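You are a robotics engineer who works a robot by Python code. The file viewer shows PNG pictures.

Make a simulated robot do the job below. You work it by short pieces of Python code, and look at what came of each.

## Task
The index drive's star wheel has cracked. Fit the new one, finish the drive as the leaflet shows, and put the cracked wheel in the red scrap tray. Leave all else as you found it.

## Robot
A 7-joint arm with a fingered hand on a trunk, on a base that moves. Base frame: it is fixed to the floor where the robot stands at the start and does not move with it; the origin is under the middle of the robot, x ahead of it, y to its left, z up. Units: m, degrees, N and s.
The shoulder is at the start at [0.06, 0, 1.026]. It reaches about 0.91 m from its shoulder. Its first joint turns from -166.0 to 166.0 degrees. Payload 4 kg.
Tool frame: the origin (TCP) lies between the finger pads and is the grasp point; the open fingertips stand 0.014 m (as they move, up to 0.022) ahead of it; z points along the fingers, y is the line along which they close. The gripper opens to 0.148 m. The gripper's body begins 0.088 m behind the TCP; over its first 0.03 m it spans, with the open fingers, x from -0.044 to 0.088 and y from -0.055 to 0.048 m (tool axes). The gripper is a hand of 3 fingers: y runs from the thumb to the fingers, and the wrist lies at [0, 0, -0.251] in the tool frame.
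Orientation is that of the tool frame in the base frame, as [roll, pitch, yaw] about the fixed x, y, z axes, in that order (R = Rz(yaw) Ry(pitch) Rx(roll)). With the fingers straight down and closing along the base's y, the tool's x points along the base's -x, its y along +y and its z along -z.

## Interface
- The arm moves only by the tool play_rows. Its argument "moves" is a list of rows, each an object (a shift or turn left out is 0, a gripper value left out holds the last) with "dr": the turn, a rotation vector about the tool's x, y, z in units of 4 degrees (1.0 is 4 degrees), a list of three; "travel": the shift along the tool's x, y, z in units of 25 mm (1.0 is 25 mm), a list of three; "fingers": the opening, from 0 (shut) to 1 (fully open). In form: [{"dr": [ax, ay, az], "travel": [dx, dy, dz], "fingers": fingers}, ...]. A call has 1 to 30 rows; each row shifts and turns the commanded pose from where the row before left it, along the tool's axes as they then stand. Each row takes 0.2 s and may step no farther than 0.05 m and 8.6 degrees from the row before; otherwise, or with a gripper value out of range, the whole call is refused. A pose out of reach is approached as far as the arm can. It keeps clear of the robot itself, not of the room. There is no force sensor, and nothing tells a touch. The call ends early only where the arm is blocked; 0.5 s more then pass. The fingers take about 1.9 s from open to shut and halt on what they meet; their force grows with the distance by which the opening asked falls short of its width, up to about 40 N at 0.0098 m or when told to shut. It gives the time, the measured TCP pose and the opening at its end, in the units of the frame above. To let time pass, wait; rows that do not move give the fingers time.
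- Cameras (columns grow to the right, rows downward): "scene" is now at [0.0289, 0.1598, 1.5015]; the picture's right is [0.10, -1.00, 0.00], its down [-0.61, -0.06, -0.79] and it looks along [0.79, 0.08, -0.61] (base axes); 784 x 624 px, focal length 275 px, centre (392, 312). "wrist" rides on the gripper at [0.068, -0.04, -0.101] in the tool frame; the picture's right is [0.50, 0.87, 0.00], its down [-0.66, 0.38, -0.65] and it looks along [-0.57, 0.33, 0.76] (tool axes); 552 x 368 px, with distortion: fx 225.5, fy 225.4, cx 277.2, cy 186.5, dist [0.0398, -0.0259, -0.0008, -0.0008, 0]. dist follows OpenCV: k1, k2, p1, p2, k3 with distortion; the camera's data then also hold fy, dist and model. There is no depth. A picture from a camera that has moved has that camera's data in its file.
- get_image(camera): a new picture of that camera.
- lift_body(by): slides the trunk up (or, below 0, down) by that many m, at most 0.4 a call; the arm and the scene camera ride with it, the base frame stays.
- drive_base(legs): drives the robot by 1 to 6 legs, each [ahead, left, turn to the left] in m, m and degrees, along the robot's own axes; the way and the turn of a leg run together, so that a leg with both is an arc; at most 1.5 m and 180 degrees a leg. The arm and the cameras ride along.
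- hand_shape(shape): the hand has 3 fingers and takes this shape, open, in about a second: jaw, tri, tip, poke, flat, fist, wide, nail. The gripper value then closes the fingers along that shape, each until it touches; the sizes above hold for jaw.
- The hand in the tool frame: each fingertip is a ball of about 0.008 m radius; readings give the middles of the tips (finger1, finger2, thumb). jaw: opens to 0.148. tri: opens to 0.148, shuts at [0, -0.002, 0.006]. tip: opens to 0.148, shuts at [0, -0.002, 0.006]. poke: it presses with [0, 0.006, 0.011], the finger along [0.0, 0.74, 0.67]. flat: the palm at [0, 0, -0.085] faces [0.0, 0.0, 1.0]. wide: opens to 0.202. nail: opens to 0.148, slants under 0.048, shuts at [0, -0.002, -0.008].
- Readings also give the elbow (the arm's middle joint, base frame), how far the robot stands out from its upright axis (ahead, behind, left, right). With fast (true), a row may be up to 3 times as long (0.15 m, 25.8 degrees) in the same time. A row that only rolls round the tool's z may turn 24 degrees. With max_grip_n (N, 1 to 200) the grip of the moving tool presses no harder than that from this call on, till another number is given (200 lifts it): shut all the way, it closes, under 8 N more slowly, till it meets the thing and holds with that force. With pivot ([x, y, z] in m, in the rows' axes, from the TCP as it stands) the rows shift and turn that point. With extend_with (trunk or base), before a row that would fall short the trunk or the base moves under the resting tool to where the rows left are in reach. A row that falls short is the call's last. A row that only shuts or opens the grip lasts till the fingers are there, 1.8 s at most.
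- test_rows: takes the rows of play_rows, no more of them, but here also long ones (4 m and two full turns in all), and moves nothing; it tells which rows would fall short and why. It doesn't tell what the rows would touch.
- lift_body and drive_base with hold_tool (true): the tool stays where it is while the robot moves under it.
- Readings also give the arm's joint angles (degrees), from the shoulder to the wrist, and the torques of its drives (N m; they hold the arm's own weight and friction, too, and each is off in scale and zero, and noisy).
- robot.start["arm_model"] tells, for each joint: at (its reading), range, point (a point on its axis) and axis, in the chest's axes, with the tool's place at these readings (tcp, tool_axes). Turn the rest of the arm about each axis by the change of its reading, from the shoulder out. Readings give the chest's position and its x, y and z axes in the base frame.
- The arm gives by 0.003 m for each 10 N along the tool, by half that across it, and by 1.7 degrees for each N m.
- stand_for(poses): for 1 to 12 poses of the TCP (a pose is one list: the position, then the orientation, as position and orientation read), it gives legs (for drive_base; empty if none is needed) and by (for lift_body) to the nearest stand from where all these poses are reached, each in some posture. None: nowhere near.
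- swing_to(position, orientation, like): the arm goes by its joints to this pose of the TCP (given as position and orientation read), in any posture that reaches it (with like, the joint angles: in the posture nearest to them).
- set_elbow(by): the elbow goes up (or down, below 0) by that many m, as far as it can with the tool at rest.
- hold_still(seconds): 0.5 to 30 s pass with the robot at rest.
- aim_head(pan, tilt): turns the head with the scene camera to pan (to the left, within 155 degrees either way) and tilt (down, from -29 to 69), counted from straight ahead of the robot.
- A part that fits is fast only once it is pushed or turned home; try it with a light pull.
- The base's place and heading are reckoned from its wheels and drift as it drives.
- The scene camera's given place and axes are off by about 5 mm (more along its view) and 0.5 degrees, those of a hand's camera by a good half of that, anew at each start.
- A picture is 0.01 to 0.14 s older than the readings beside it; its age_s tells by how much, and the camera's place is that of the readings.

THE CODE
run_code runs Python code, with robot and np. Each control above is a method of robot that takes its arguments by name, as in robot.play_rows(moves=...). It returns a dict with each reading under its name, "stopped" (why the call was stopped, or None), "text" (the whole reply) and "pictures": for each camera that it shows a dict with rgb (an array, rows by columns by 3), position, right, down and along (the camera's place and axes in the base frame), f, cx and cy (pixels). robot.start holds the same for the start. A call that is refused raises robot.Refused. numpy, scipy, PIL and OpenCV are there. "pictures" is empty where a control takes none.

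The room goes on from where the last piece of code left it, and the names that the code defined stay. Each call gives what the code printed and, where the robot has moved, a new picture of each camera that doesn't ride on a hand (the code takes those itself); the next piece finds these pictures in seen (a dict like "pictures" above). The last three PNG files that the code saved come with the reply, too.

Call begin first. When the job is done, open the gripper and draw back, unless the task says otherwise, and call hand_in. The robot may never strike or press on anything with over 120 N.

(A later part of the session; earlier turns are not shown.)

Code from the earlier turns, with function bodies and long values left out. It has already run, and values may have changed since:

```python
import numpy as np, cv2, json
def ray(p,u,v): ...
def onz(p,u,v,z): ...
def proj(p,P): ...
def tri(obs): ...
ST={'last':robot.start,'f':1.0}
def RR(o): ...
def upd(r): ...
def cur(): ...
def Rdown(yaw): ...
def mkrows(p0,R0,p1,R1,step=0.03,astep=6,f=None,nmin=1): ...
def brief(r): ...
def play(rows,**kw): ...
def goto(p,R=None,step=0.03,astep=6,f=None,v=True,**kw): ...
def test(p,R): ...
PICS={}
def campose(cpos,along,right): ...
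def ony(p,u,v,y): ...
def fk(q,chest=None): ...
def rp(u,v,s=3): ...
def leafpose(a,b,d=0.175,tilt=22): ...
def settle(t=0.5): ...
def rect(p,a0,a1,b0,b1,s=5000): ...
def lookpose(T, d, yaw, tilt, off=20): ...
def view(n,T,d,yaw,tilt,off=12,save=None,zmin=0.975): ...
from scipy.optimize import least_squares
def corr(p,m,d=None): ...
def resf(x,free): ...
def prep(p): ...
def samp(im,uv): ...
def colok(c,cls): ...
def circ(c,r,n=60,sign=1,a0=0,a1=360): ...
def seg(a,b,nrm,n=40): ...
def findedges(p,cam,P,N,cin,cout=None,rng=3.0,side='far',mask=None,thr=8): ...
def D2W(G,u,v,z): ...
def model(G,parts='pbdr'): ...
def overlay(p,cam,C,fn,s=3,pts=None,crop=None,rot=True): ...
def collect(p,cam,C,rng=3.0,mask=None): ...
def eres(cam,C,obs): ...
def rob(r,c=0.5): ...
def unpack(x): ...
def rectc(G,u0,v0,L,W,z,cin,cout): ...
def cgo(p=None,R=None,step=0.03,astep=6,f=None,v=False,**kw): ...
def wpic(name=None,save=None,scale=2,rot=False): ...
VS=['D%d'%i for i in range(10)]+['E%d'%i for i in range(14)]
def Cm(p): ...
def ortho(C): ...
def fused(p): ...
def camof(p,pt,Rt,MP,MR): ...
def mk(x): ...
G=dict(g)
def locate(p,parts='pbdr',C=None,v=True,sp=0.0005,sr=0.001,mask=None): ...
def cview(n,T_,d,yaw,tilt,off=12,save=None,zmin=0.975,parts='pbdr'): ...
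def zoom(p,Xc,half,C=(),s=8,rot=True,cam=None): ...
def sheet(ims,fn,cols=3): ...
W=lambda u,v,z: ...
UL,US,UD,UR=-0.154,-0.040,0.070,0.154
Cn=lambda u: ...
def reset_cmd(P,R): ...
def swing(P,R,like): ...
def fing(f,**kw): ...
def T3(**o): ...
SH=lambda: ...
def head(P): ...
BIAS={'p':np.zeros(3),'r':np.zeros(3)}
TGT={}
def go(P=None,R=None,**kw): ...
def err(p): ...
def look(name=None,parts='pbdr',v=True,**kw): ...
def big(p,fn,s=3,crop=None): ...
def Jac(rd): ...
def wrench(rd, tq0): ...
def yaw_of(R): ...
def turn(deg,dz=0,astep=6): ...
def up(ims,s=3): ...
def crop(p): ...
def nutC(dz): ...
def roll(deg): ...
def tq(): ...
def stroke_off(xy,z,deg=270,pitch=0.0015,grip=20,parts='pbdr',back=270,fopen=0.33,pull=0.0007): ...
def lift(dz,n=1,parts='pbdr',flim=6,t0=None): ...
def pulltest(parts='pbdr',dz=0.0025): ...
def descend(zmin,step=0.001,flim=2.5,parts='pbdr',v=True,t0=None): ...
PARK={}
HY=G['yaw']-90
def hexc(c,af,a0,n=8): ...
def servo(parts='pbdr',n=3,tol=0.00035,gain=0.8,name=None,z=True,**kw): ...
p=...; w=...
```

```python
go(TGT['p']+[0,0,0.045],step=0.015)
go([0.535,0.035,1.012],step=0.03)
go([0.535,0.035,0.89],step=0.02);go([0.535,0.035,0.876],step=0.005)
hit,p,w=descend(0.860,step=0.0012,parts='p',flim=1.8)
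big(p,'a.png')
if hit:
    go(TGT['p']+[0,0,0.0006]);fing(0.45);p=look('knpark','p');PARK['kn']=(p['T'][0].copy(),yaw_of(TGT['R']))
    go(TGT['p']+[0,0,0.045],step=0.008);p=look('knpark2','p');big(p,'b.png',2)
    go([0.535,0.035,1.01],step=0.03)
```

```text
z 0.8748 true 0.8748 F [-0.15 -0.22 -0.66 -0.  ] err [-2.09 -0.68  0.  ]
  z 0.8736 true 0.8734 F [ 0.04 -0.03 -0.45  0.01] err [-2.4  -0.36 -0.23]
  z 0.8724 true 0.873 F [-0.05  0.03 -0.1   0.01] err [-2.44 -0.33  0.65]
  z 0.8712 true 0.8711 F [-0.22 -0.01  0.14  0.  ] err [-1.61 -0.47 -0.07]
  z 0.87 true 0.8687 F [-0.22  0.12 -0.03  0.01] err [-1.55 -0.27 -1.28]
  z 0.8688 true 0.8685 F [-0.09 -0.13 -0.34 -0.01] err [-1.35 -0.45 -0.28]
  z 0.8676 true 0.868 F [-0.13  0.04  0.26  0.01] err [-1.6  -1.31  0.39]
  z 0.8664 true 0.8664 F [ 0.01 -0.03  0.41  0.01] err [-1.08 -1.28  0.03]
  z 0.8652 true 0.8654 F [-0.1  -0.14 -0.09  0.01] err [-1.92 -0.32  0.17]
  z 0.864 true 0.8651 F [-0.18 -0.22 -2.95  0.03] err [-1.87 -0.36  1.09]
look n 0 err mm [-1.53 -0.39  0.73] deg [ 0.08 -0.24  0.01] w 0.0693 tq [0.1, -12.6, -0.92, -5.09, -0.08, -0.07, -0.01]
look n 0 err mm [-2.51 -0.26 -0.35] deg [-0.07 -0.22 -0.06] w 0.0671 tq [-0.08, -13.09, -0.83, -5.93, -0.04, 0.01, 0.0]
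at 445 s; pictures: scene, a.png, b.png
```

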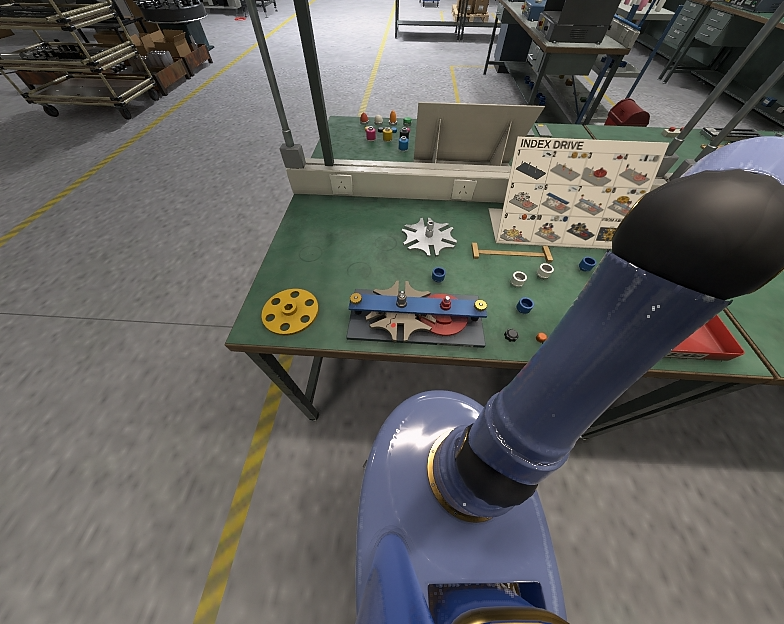

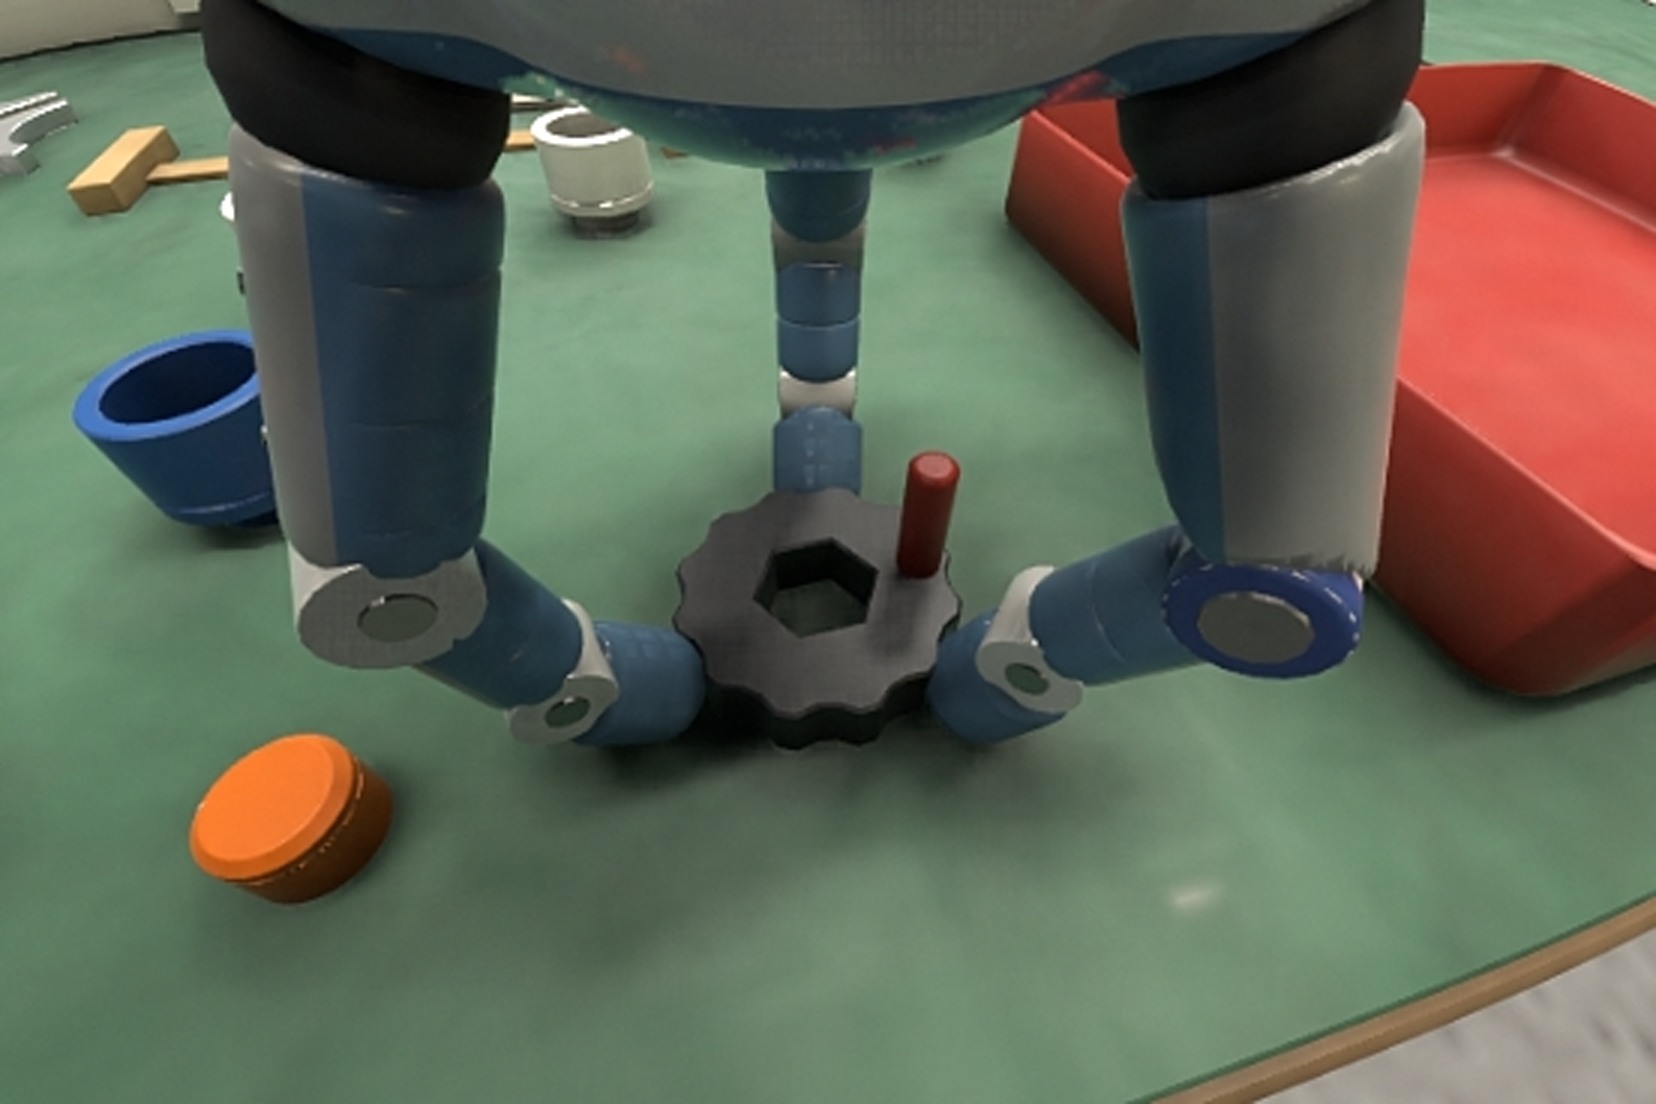

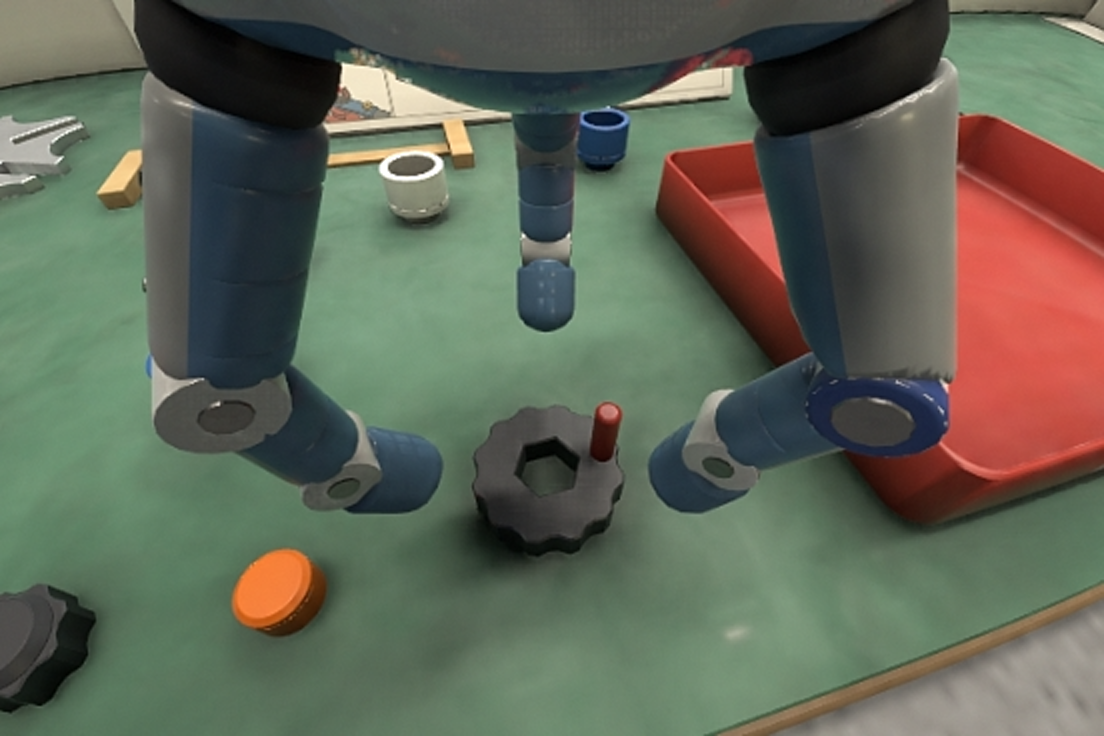

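```python
go(W(UR,0,1.01),40,step=0.03,f=0.31,astep=8);go(W(UR,0,0.96),-55,step=0.02,astep=8);p=servo('pbr',n=2)
go(W(UR,0,0.934),step=0.008);p=servo('pbr',n=2);t0=tq()
go(W(UR,0,0.9305));p=look('br0','pbr');print(wrench(ST['last'],t0),ST['last']['joint angles']);ST['t0']=t0
big(p,'a.png',5,(130,20,430,230))
fing(0,max_grip_n=40);p=look('br1','pbr');print(wrench(ST['last'],t0),ST['last']['fingertips'])
ims=[crop(p)]
for d in(5,5,6,10,19):
    turn(d,astep=2);p=look(parts='pbr');print(wrench(ST['last'],t0));ims.append(crop(p))
sheet(up(ims),'b.png')
```

```text
look n 132 err mm [-0.88  0.52 -1.25] deg [ 0.04 -0.23  0.14] w 0.0463 tq [-0.12, -9.36, 0.18, -6.15, -0.01, -0.04, -0.04]
look n 111 err mm [0.22 0.8  0.08] deg [ 0.03 -0.19  0.13] w 0.0463 tq [-0.14, -9.04, 0.17, -6.05, -0.01, -0.08, 0.01]
look n 122 err mm [-0.41  1.31 -0.27] deg [ 0.04 -0.19  0.09] w 0.0463 tq [-0.14, -9.44, -0.18, -5.97, -0.01, -0.01, -0.01]
look n 76 err mm [ 0.97 -0.52  0.28] deg [-0.06  0.24  0.15] w 0.0463 tq [-0.19, -9.48, -0.14, -5.83, 0.01, -0.04, 0.02]
look n 66 err mm [ 1.19 -1.99  0.85] deg [-0.11  0.18  0.2 ] w 0.0463 tq [-0.11, -9.77, -0.01, -5.75, 0.0, -0.05, 0.0]
[-0.0569  0.0307  0.2233  0.0198] [-5.0, 8.4, -18.2, 120.2, 3.2, 52.1, 129.7]
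look n 64 err mm [ 1.09 -1.23 -0.53] deg [-0.13  0.27  0.15] w 0.0271 tq [-0.85, -11.5, 0.66, -7.06, 0.44, 0.31, -0.01]
[-0.7357  2.4193  6.1871  0.0206] [[0.0162, 0.0092, 0.0051], [-0.0168, 0.0106, 0.0056], [0.0001, -0.0181, 0.0033]]
look n 64 err mm [ 1.29 -1.66 -0.17] deg [-0.13  0.23 -0.12] w 0.0271 tq [-0.18, -12.43, -0.1, -6.93, -0.13, 0.57, -0.02]
[-2.5416  0.3291  8.4633  0.0562]
look n 87 err mm [ 1.27 -1.4  -0.28] deg [-0.11 -0.04 -0.1 ] w 0.0271 tq [-0.05, -12.2, -0.13, -7.19, -0.11, 0.49, 0.0]
[-2.1734  0.1882  8.3244  0.0308]
look n 83 err mm [ 1.27 -1.27 -0.39] deg [-0.17  0.29 -0.13] w 0.0271 tq [-0.15, -12.27, -0.16, -6.69, -0.1, 0.62, -0.02]
[-2.7322  0.3996  7.9596  0.0467]
look n 68 err mm [ 1.53 -1.45 -0.47] deg [-0.19  0.11 -0.12] w 0.027 tq [0.07, -12.24, -0.36, -6.72, -0.2, 0.6, -0.01]
[-2.8002 -0.1526  7.9295  0.0365]
look n 54 err mm [ 1.09 -0.86 -0.61] deg [-0.08  0.26 -0.38] w 0.027 tq [0.34, -12.2, -0.47, -6.69, -0.29, 0.67, -0.02]
[-3.1347 -0.5845  8.056   0.0426]
at 467 s; pictures: scene, a.png, b.png
```

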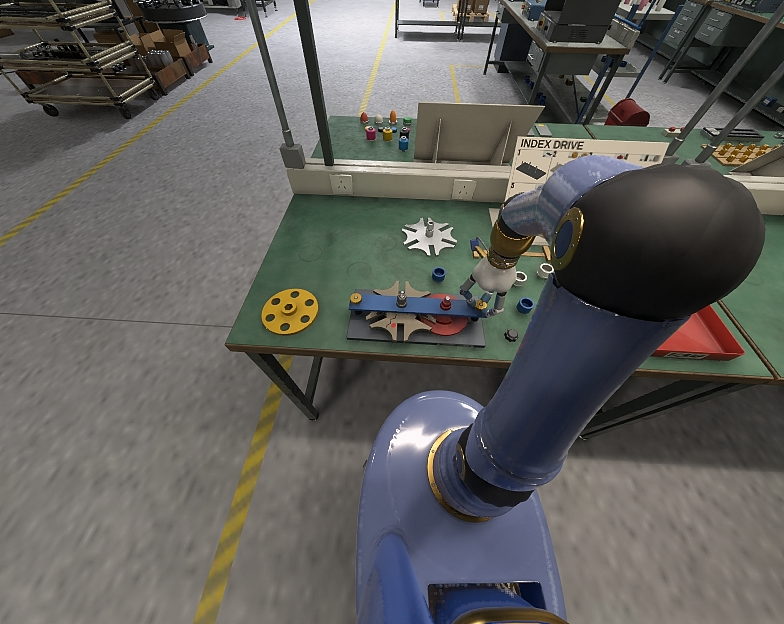

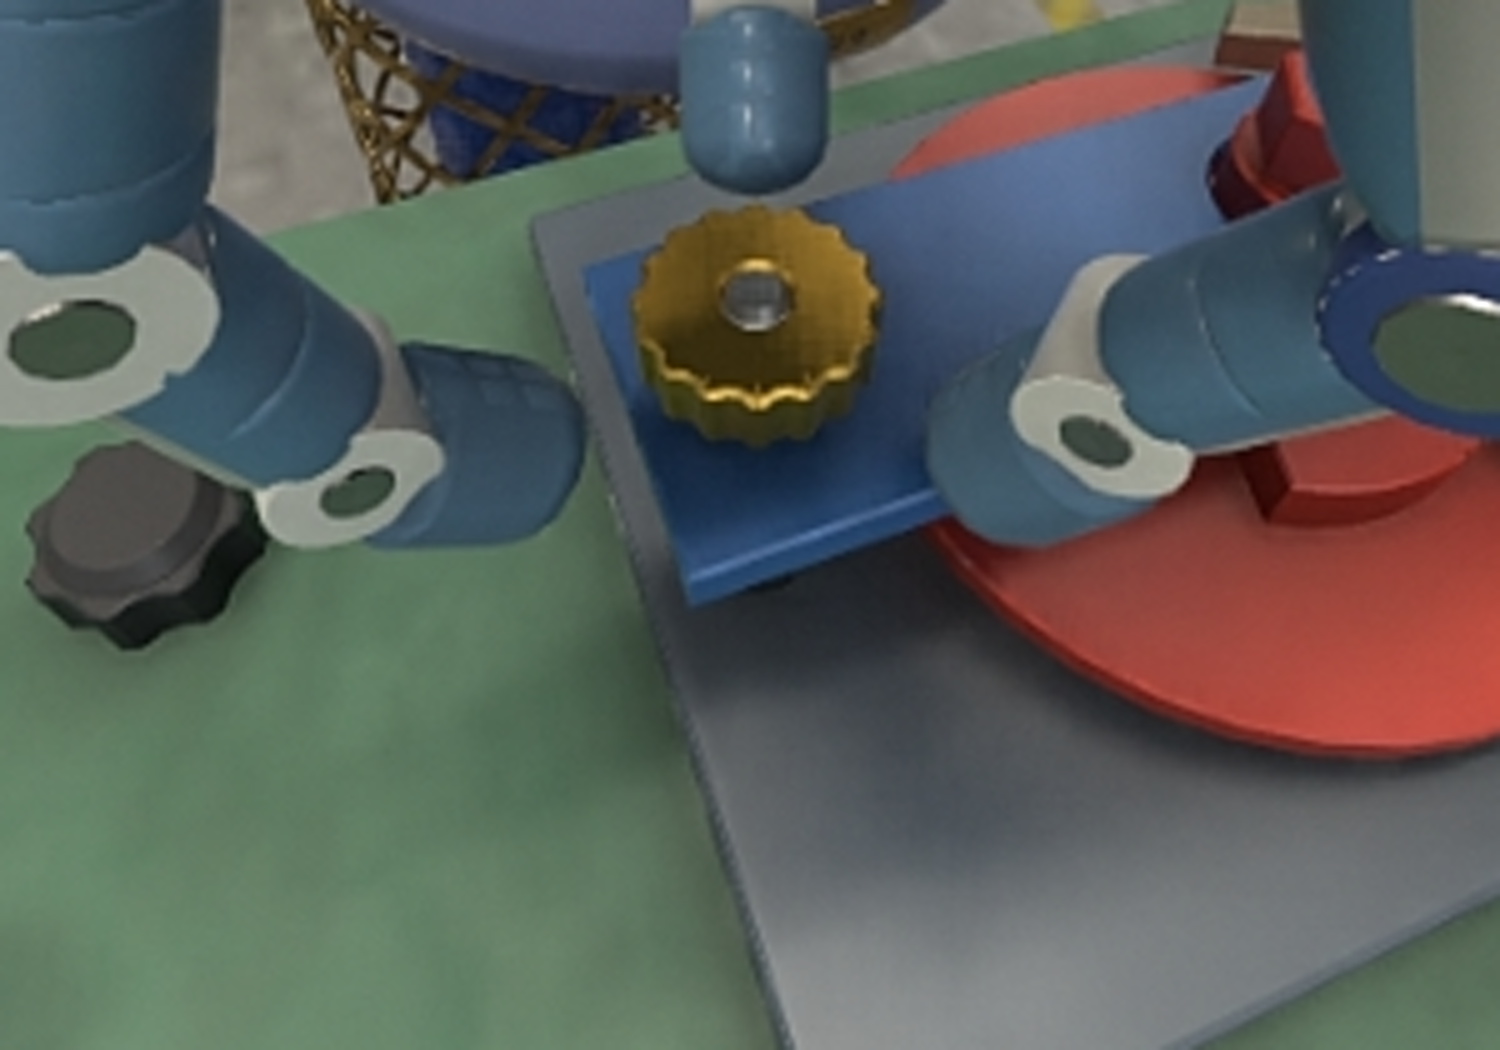

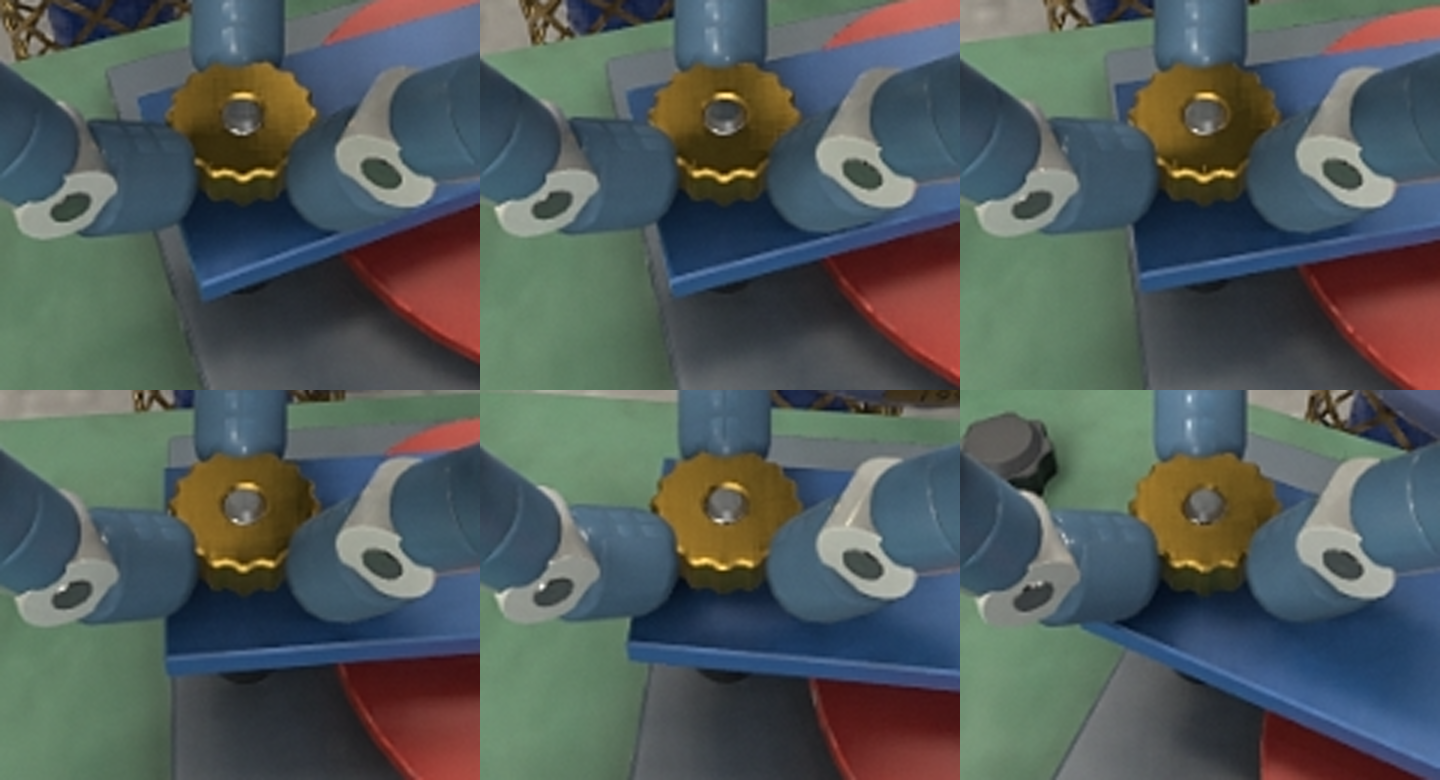

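```python
def ov(p,fn,parts='pbr',C=None,s=3,crop=None):
    overlay(p,p['cam'],C or model(G,parts),fn,s,np.concatenate([o[2] for o in p['obs']]) if p['obs'] else None,crop)
ov(p,'a.png');ov(PICS['br0'],'b.png')
print(fused(PICS['br0'])[0]-PICS['br0']['T'][0])
```

```text
[-0.0005 -0.0008 -0.0003]
at 467 s; pictures: a.png, b.png
```

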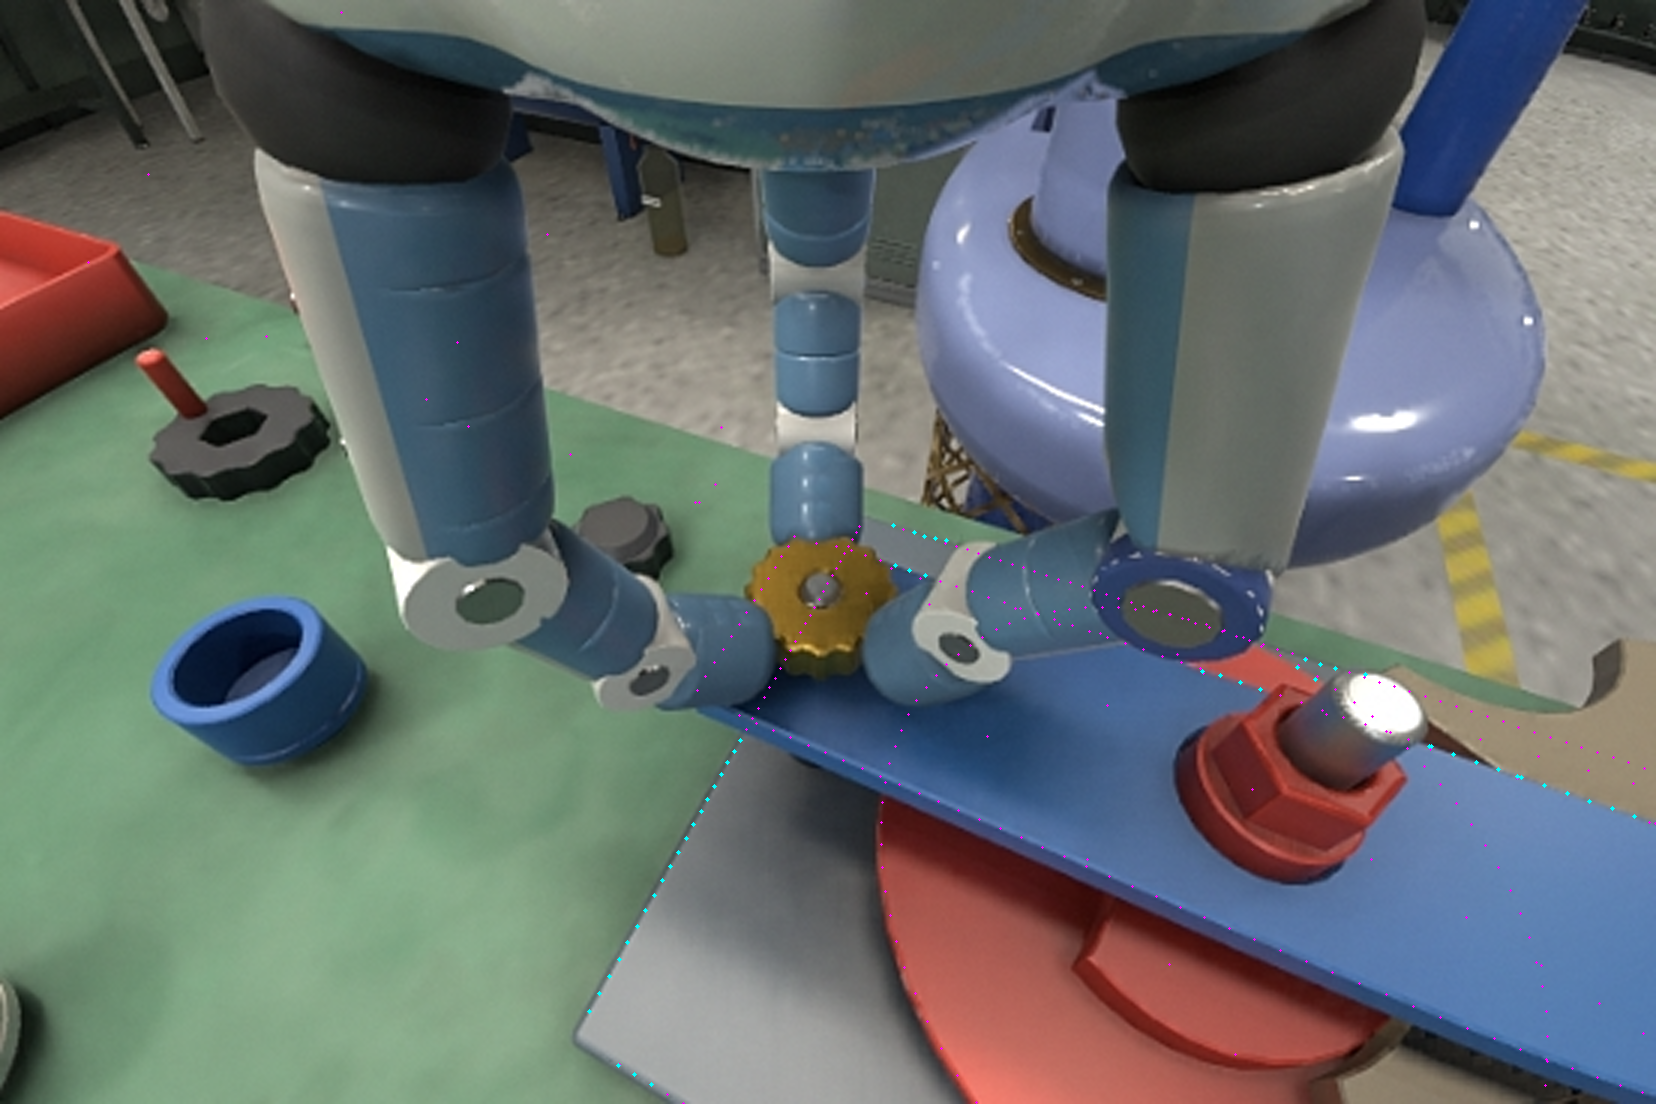

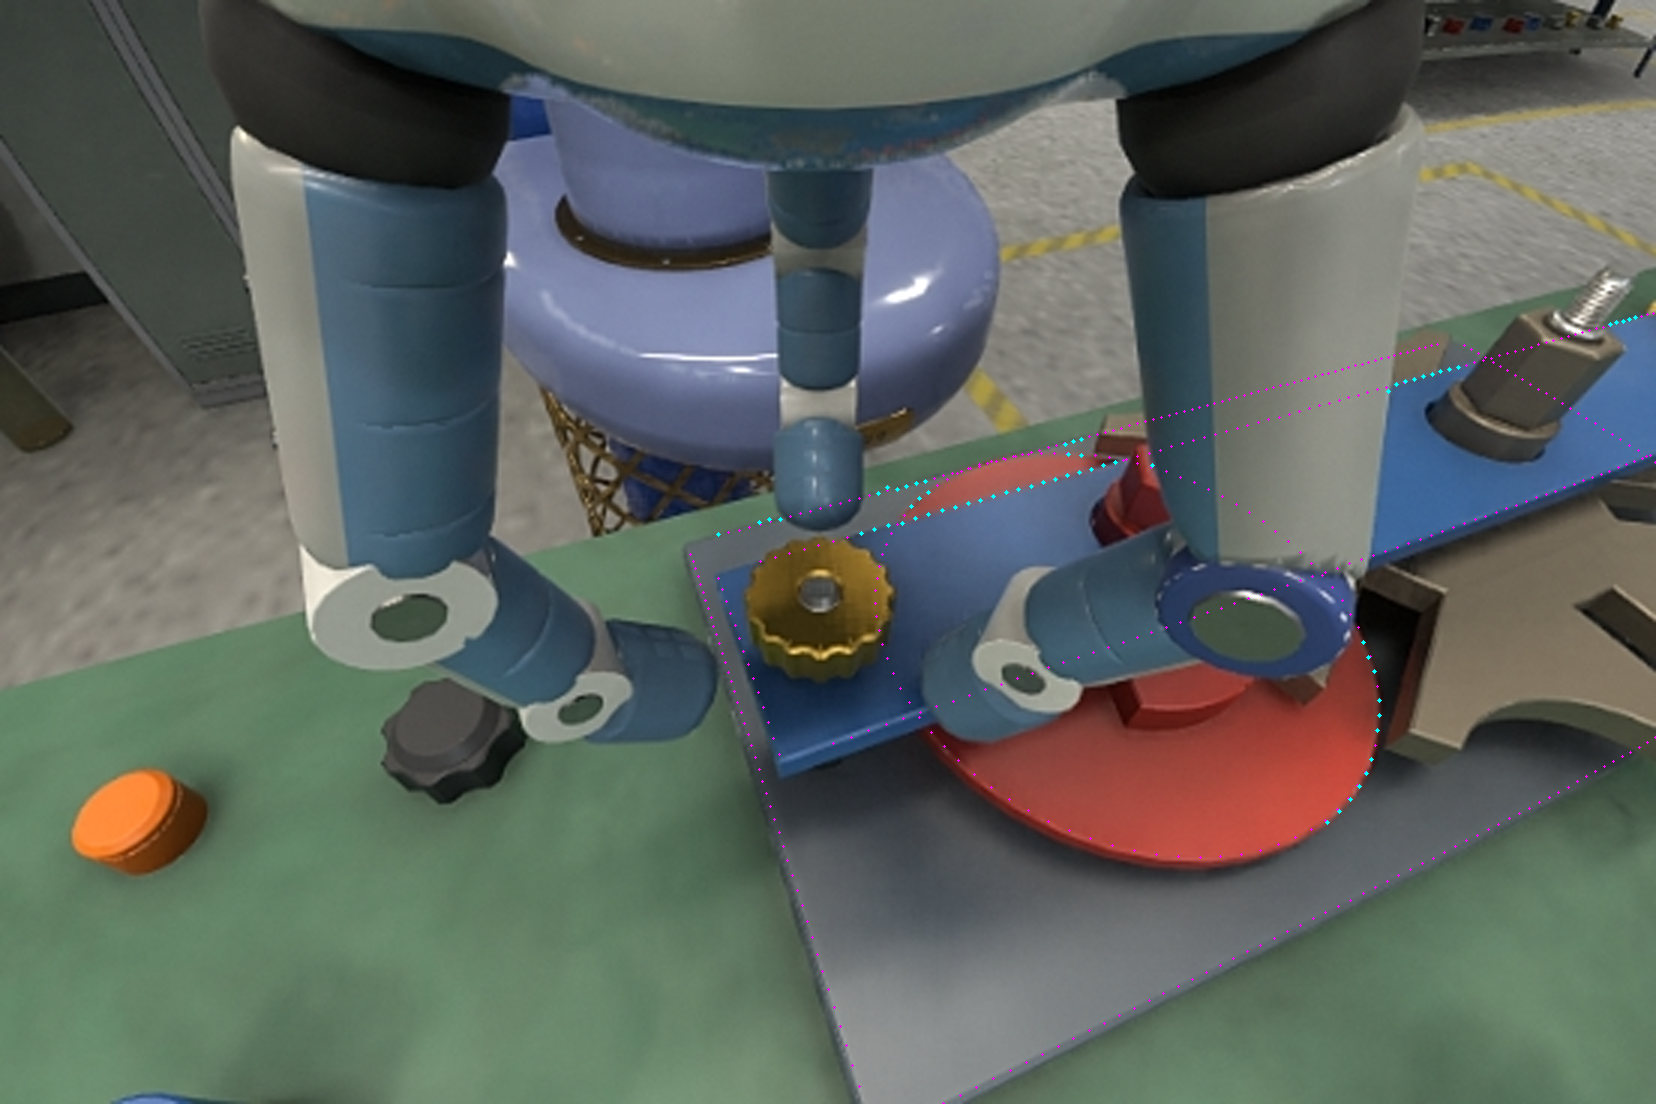

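```python
_fe=findedges
def findedges(p,cam,P,N,cin,cout=None,rng=3.0,side='far',mask=None,thr=8):
    d=P-cam['position'];z=d@cam['along'];r2=((d@cam['right'])**2+(d@cam['down'])**2)/np.maximum(z,1e-6)**2
    k=np.where((z>0.02)&(r2<2.3))[0]
    if len(k)==0: return k,np.zeros((0,2)),np.zeros((0,2))
    i,e,nn=_fe(p,cam,P[k],N[k],cin,cout,rng,side,mask,thr);return k[i],e,nn
def collect(p,cam,C,rng=3.0,mask=None):
    out=[]
    for j,c in enumerate(C):
        i,e,nn=findedges(p,cam,c[0],c[1],c[2],c[3],rng,c[4] if len(c)>4 else 'far',mask)
        if len(i): out.append((j,i,e,nn))
    return out
_colok=colok
def colok(c,cls):
    if cls=='notgreen': return ~_colok(c,'green')
    if cls=='notred': return ~_colok(c,'red')
    return _colok(c,cls)
G.update(rz2=0.875,rR2=0.0644,zb2=0.9063,bW2=0.0474,zp2=0.852,W2=0.1564,L2=0.3462,tv=-0.1045,ta=0.0)
_model=model
def model(G,parts='pbdr'):
    C=_model(G,parts)
    if 'r' in parts: C.append((*circ(D2W(G,G['ru'],G['rv'],G['rz2']),G['rR2'],120),'red','notred','near'))
    if 'b' in parts: C+=[c+('near',) for c in rectc(G,G['bu'],G['bv'],G['bL'],G['bW2'],G['zb2'],'blue',None)[:2]]
    if 'p' in parts:
        C+=[c+('near',) for c in rectc(G,0,0,G['L2'],G['W2'],G['zp2'],'gray','green')]
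        ev=D2W(G,0,1,0)-D2W(G,0,0,0)
        C.append((*seg(D2W(G,-0.45,G['tv']-0.45*G['ta'],0.8495),D2W(G,0.6,G['tv']+0.6*G['ta'],0.8495),-ev,200),'green','notgreen','any'))
    return C
def fitG(names,keys,parts,G0,mdl=None,rngs=(4,2.5,2)):
    mdl=mdl or model;g=dict(G0);x=np.array([g[k] for k in keys])*1e3
    mkg=lambda x:{**g,**dict(zip(keys,x*1e-3))}
    for rng in rngs:
        C=mdl(mkg(x),parts);obs={n:collect(PICS[n],PICS[n]['cam'],C,rng) for n in names}
        def f(x):
            C=mdl(mkg(x),parts);return np.concatenate([rob(eres(PICS[n]['cam'],C,obs[n]))/0.4 for n in names]+[(x-np.array([G0[k] for k in keys])*1e3)/50])
        s=least_squares(f,x,max_nfev=10);x=s.x
    sd=np.sqrt(np.diag(np.linalg.inv(s.jac.T@s.jac)))
    print({k:(round(v*1e-3,5),round(e,2)) for k,v,e in zip(keys,x,sd)},'n',len(s.fun),'med',np.median(np.abs(s.fun))*0.4)
    return mkg(x)
c=PICS['D0']['cam']
def W2D(X):
    o=W(0,0,0);return np.array([(X-o)@(W(1,0,0)-o),(X-o)@(W(0,1,0)-o),X[2]])
print(W2D(onz(c,*rp(200,924),0.8495)),W2D(onz(c,*rp(1400,1030),0.8495)))
NS=VS+['K0','K1','K2','K3','bnfree','ocfree','bn1','dl0']
G=fitG(NS,['rz2','rR2','zb2','bW2','zp2','W2','L2','tv','ta'],'pbr',G,rngs=(6,4,2.5,2))
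for n in('br0','br1'):
    locate(PICS[n],'pr');print(PICS[n]['T'][0]-W(UR,0,0.9305))
ov(PICS['br0'],'a.png','pr')
```

```text
[-0.2719 -0.1074  0.8495] [ 0.253  -0.1075  0.8495]
{'rz2': (np.float64(0.87644), np.float64(0.48)), 'rR2': (np.float64(0.06357), np.float64(0.07)), 'zb2': (np.float64(0.90421), np.float64(0.23)), 'bW2': (np.float64(0.04672), np.float64(0.18)), 'zp2': (np.float64(0.86252), np.float64(0.73)), 'W2': (np.float64(0.15732), np.float64(0.16)), 'L2': (np.float64(0.35187), np.float64(0.92)), 'tv': (np.float64(-0.10831), np.float64(0.03)), 'ta': (np.float64(0.00302), np.float64(0.12))} n 6565 med 0.18839622861017033
loc n 119 med 0.1 d [0.04 0.7  1.11] sd [0.13 0.28 0.18]
[ 0.0008 -0.0021  0.0016]
loc n 121 med 0.11 d [-0.72  0.31  1.24] sd [0.13 0.29 0.18]
[ 0.0008 -0.0012  0.0003]
at 467 s; pictures: a.png
```

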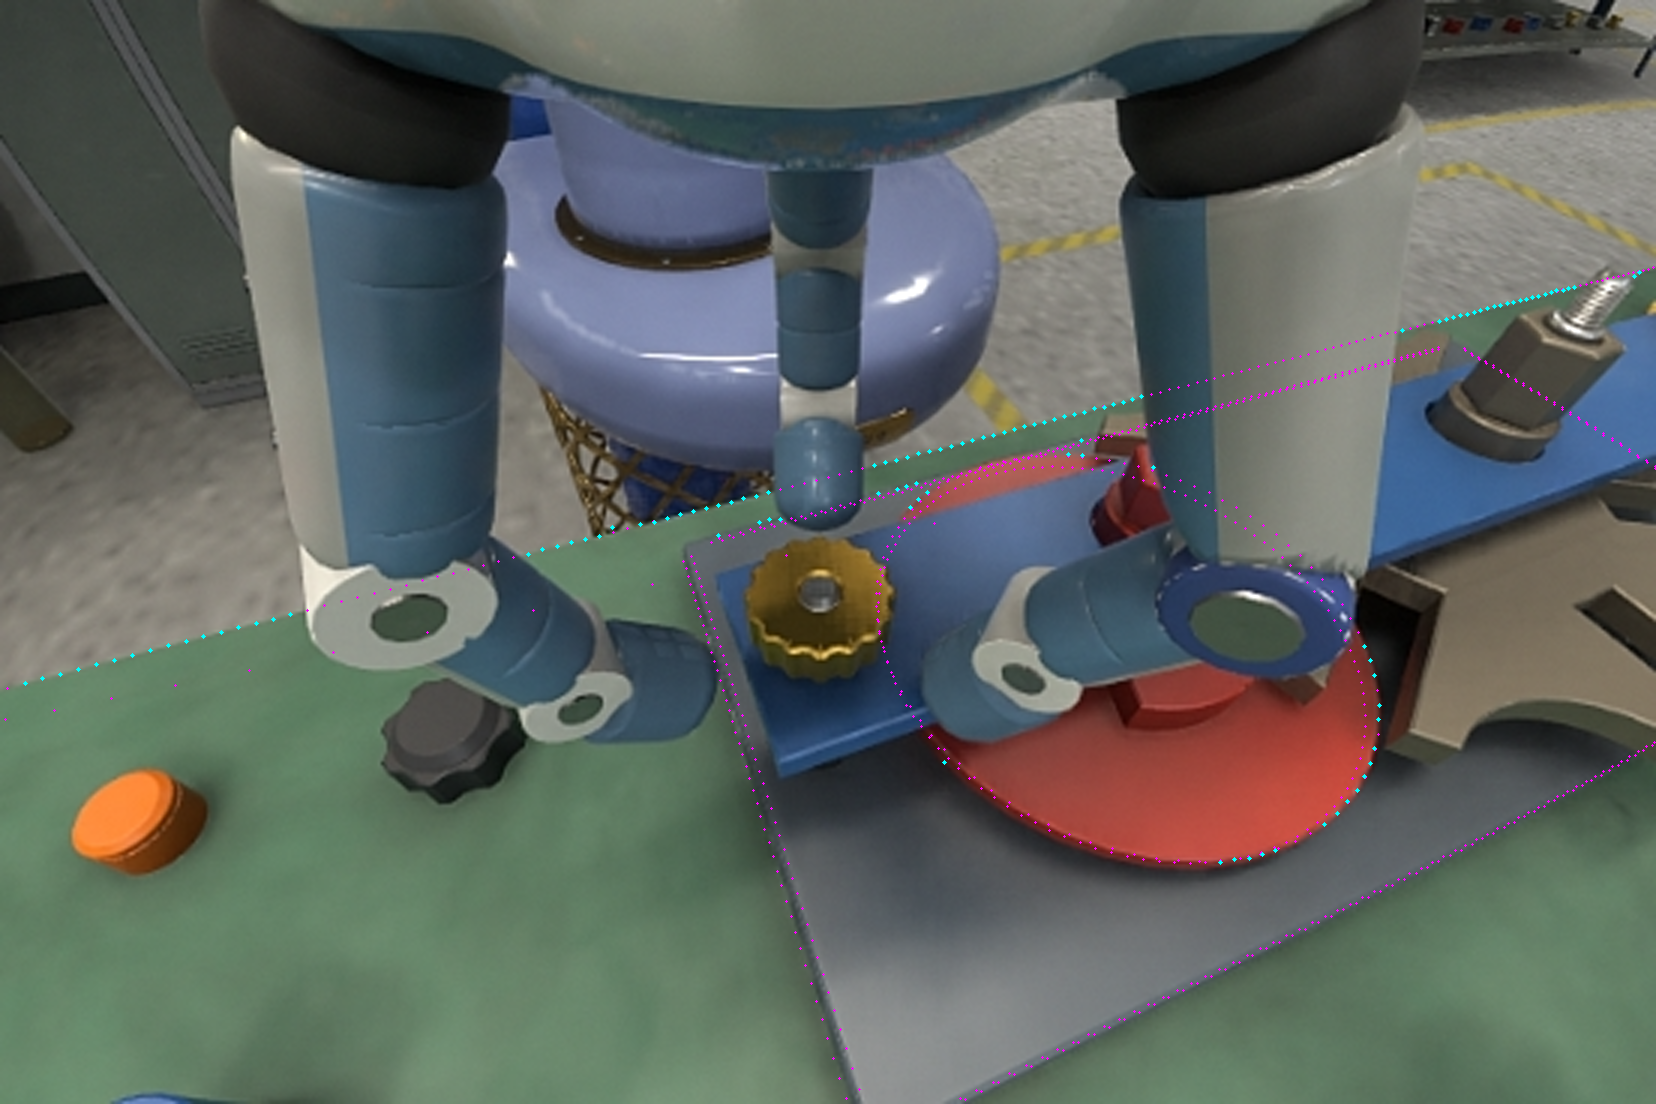

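```python
G['tz']=0.8495
def model(G,parts='pbdr'):
    C=_model(G,parts)
    if 't' in parts:
        ev=D2W(G,0,1,0)-D2W(G,0,0,0)
        C.append((*seg(D2W(G,-0.45,G['tv']-0.45*G['ta'],G['tz']),D2W(G,0.6,G['tv']+0.6*G['ta'],G['tz']),-ev,100),'green','notgreen','far'))
    return C
G=fitG(NS+['kn0','br0'],['tv','ta','tz'],'t',G,rngs=(4,2.5,2))
turn(225,dz=225/360*0.0015,astep=8);turns=0.75
p=look(parts='prt');print(wrench(ST['last'],ST['t0']))
XR_=W(UR,0,0)[:2]
for k in range(6):
    fing(0.3)
    w,ims=stroke_off(XR_,0.931+turns*0.0015,back=270,parts='prt');turns+=0.75
    print('turns',turns)
    if pulltest('prt'): break
p=wpic();locate(p,'prt');big(p,'a.png',5,(130,20,430,230))
```

```text
{'tv': (np.float64(-0.11195), np.float64(0.13)), 'ta': (np.float64(0.00015), np.float64(0.17)), 'tz': (np.float64(0.84457), np.float64(0.22))} n 719 med 0.23936136668377217
look n 48 err mm [-0.92 -1.46 -1.12] deg [-0.16  0.17  0.01] w 0.0272 tq [-1.4, -12.04, 1.62, -9.42, 0.48, -1.23, -0.02]
[5.2295 2.1834 5.9593 0.0812]
look n 84 err mm [ 1.1  -1.87  1.16] deg [-0.08 -0.   -0.19] w 0.0461 tq [-0.37, -9.49, -0.07, -5.87, -0.07, -0.05, 0.02]
look n 124 err mm [-1.02  0.88 -0.56] deg [-0.05 -0.02 -0.22] w 0.0461 tq [-0.25, -9.38, -0.17, -5.73, -0.02, -0.02, 0.0]
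  yaw 35 F [ 0.56  1.28  3.44 -0.  ] err [-0.78 -0.99 -1.49] w 0.0267
  yaw 125 F [-0.15  2.93  2.97  0.  ] err [ 0.32 -0.61 -1.71] w 0.027
  yaw -145 F [0.22 0.56 0.49 0.02] err [ 0.47  0.37 -2.3 ] w 0.0272
turns 1.5
  pull: rose 0.42 F [-0.4   0.2   5.7   0.04] held
look n 131 err mm [-1.49  1.28 -1.42] deg [ 0.27 -0.07  0.  ] w 0.0439 tq [-0.08, -9.38, 0.14, -5.69, -0.01, -0.05, 0.01]
look n 125 err mm [-0.43  0.35 -0.87] deg [-0.21 -0.04  0.01] w 0.0439 tq [-0.23, -9.4, 0.03, -5.74, -0.03, -0.02, -0.01]
  yaw 35 F [ 1.33 -1.24  9.95 -0.  ] err [ 0.36 -0.55 -1.75] w 0.0243
  yaw 125 F [ 3.08 -2.71  9.67 -0.02] err [-0.34 -0.26 -1.14] w 0.0245
  yaw -145 F [ 4.06 -0.11  6.94  0.01] err [ 0.15 -1.46 -2.32] w 0.0246
turns 2.25
  pull: rose 0.43 F [ 3.68 -0.28 12.81  0.02] held
look n 121 err mm [-0.22 -0.28 -1.57] deg [-0.01 -0.11  0.04] w 0.0449 tq [-0.24, -9.43, 0.05, -5.86, -0.05, -0.05, -0.02]
look n 117 err mm [ 0.23  0.43 -0.17] deg [-0.02 -0.16  0.05] w 0.0449 tq [-0.29, -9.31, -0.04, -5.82, -0.03, -0.09, 0.03]
  yaw 35 F [ 1.25 -0.71  6.57  0.01] err [ 0.12 -0.59 -0.9 ] w 0.0256
  yaw 125 F [3.88 0.07 6.71 0.07] err [ 0.19 -0.33 -0.66] w 0.0252
  yaw -145 F [3.33 0.46 6.92 0.05] err [ 0.5  -0.91 -1.6 ] w 0.0255
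turns 3.0
  pull: rose 0.49 F [ 3.45  2.26 11.69  0.07] held
look n 79 err mm [ 1.16 -0.81  0.01] deg [ 0.   -0.03  0.01] w 0.0445 tq [-0.16, -9.31, -0.11, -5.93, -0.03, -0.02, -0.01]
look n 123 err mm [-0.58  0.03 -0.87] deg [ 0.08 -0.08 -0.06] w 0.0445 tq [-0.16, -9.5, 0.1, -5.89, -0.02, -0.01, 0.0]
  yaw 35 F [ 1.69  0.91  2.83 -0.  ] err [-1.17 -0.92 -1.71] w 0.0262
  yaw 125 F [0.1  3.2  4.64 0.04] err [ 0.42 -1.03 -1.68] w 0.0257
  yaw -145 F [-0.06 -0.01  2.18 -0.02] err [ 0.69 -0.4  -2.86] w 0.0263
turns 3.75
  pull: rose 0.42 F [-0.56 -0.25  8.61  0.04] held
look n 129 err mm [-0.48  0.86 -1.58] deg [-0.16  0.04 -0.28] w 0.0441 tq [-0.24, -9.29, -0.02, -5.9, -0.04, -0.05, 0.02]
look n 124 err mm [-0.49 -0.07 -0.01] deg [-0.09  0.07 -0.34] w 0.0441 tq [-0.1, -9.34, -0.13, -5.88, -0.04, -0.05, 0.0]
  yaw 35 F [-0.37 -3.33  2.62  0.01] err [-0.08 -0.4  -1.05] w 0.0245
  yaw 125 F [ 3.18  0.23  0.89 -0.02] err [-0.38 -0.78 -0.29] w 0.0245
  yaw -145 F [-0.14  0.67  1.05 -0.  ] err [ 0.11 -1.72 -2.15] w 0.0245
turns 4.5
  pull: rose 2.6 F [0.15 0.5  1.26 0.01] FREE
loc n 48 med 0.22 d [-0.38  0.5  -0.81] sd [0.13 0.42 0.19]
at 579 s; pictures: scene, a.png
```

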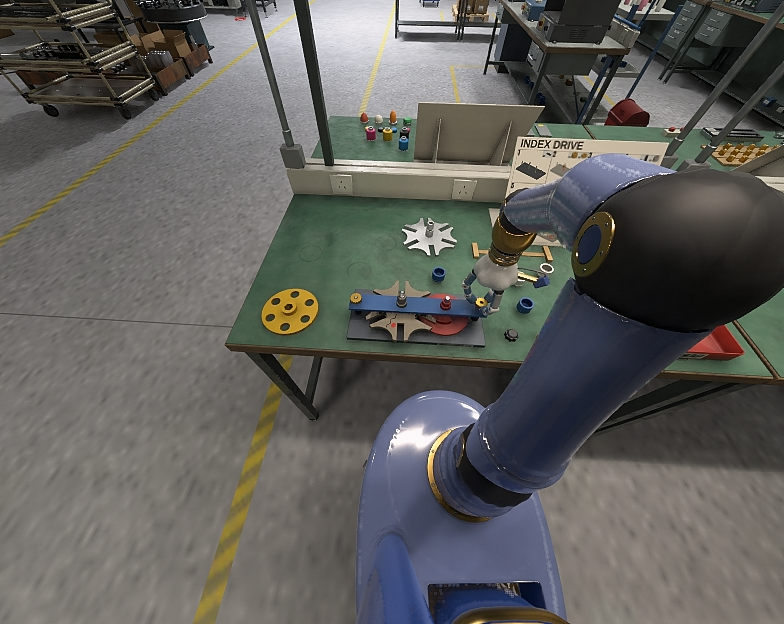

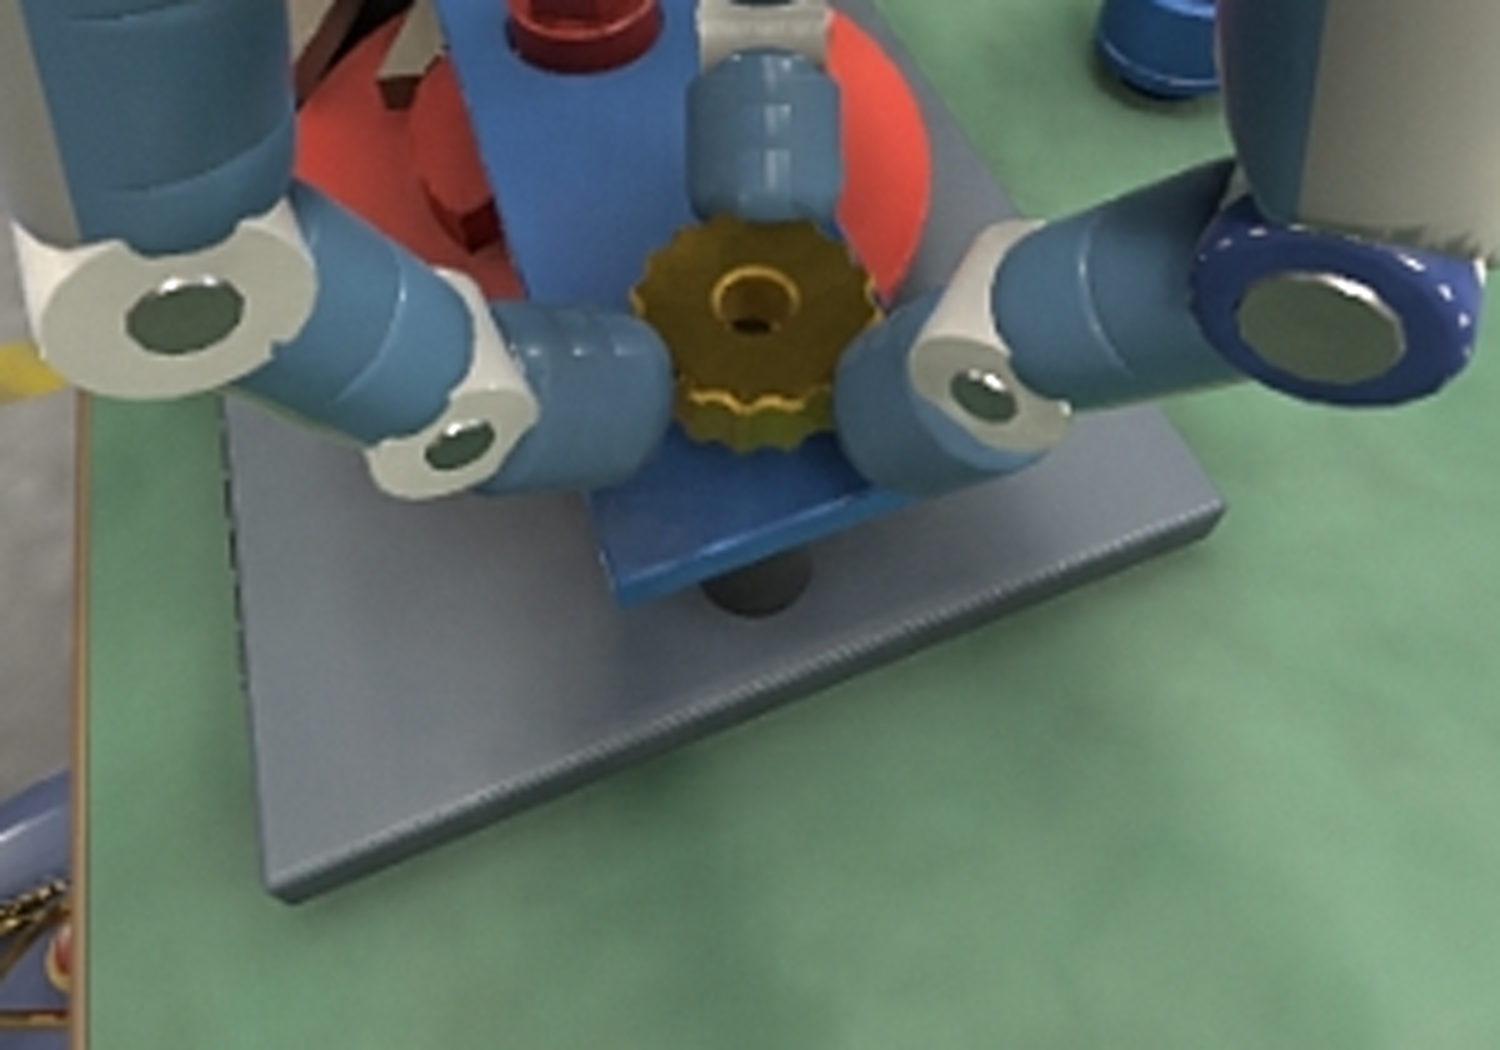

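```python
p,w=lift(0.004,3,parts='prt',flim=6)
go(TGT['p']+[0,0,0.05],step=0.012);p=look('brfree','prt');big(p,'a.png',5,(130,0,430,210))
def park(name,xy,yaw,z0,fopen,zt=1.01,flim=1.8,zmin=0.860):
    go([*TGT['p'][:2],max(zt,TGT['p'][2])],step=0.02)
    go([*xy,zt],yaw,step=0.03,astep=8)
    go([*xy,z0+0.014],step=0.02);go([*xy,z0],step=0.005)
    hit,p,w=descend(zmin,step=0.0012,parts='p',flim=flim,v=False);print('hit',hit,p['T'][0],w)
    if hit:
        go(TGT['p']+[0,0,0.0006]);fing(fopen);p=look(name+'park','p');PARK[name]=(p['T'][0].copy(),yaw_of(TGT['R']))
        go(TGT['p']+[0,0,0.035],step=0.008);p=look(name+'park2','p');big(p,'b.png',2)
        go([*xy,zt],step=0.03)
    return hit
park('br',[0.63,0.045],110,0.875,0.27)
```

```text
z 0.945 F [-0.29  0.25  0.89  0.01] err [-0.1  -1.54 -0.45] w 0.0236
  z 0.949 F [-0.2   0.17  0.74  0.05] err [ 0.22 -0.85 -1.87] w 0.0236
  z 0.953 F [0.04 0.36 1.18 0.03] err [ 0.5  -0.63 -1.7 ] w 0.0236
look n 60 err mm [ 1.33 -0.94  0.03] deg [-0.15  0.35 -0.36] w 0.0236 tq [-0.23, -8.55, 0.4, -6.67, -0.07, -0.04, 0.0]
hit True [0.6269 0.0423 0.8679] [ 0.0926 -0.0075 -4.0678 -0.0093]
look n 0 err mm [-2.52 -2.01 -1.18] deg [ 0.19  0.18 -0.13] w 0.0413 tq [-0.11, -16.93, -1.11, -5.75, -0.05, 0.01, 0.03]
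look n 0 err mm [-1.69 -2.39 -1.26] deg [ 0.21  0.21 -0.22] w 0.0413 tq [-0.09, -16.24, -1.13, -5.91, -0.06, -0.01, 0.0]
at 605 s; pictures: scene, a.png, b.png
```

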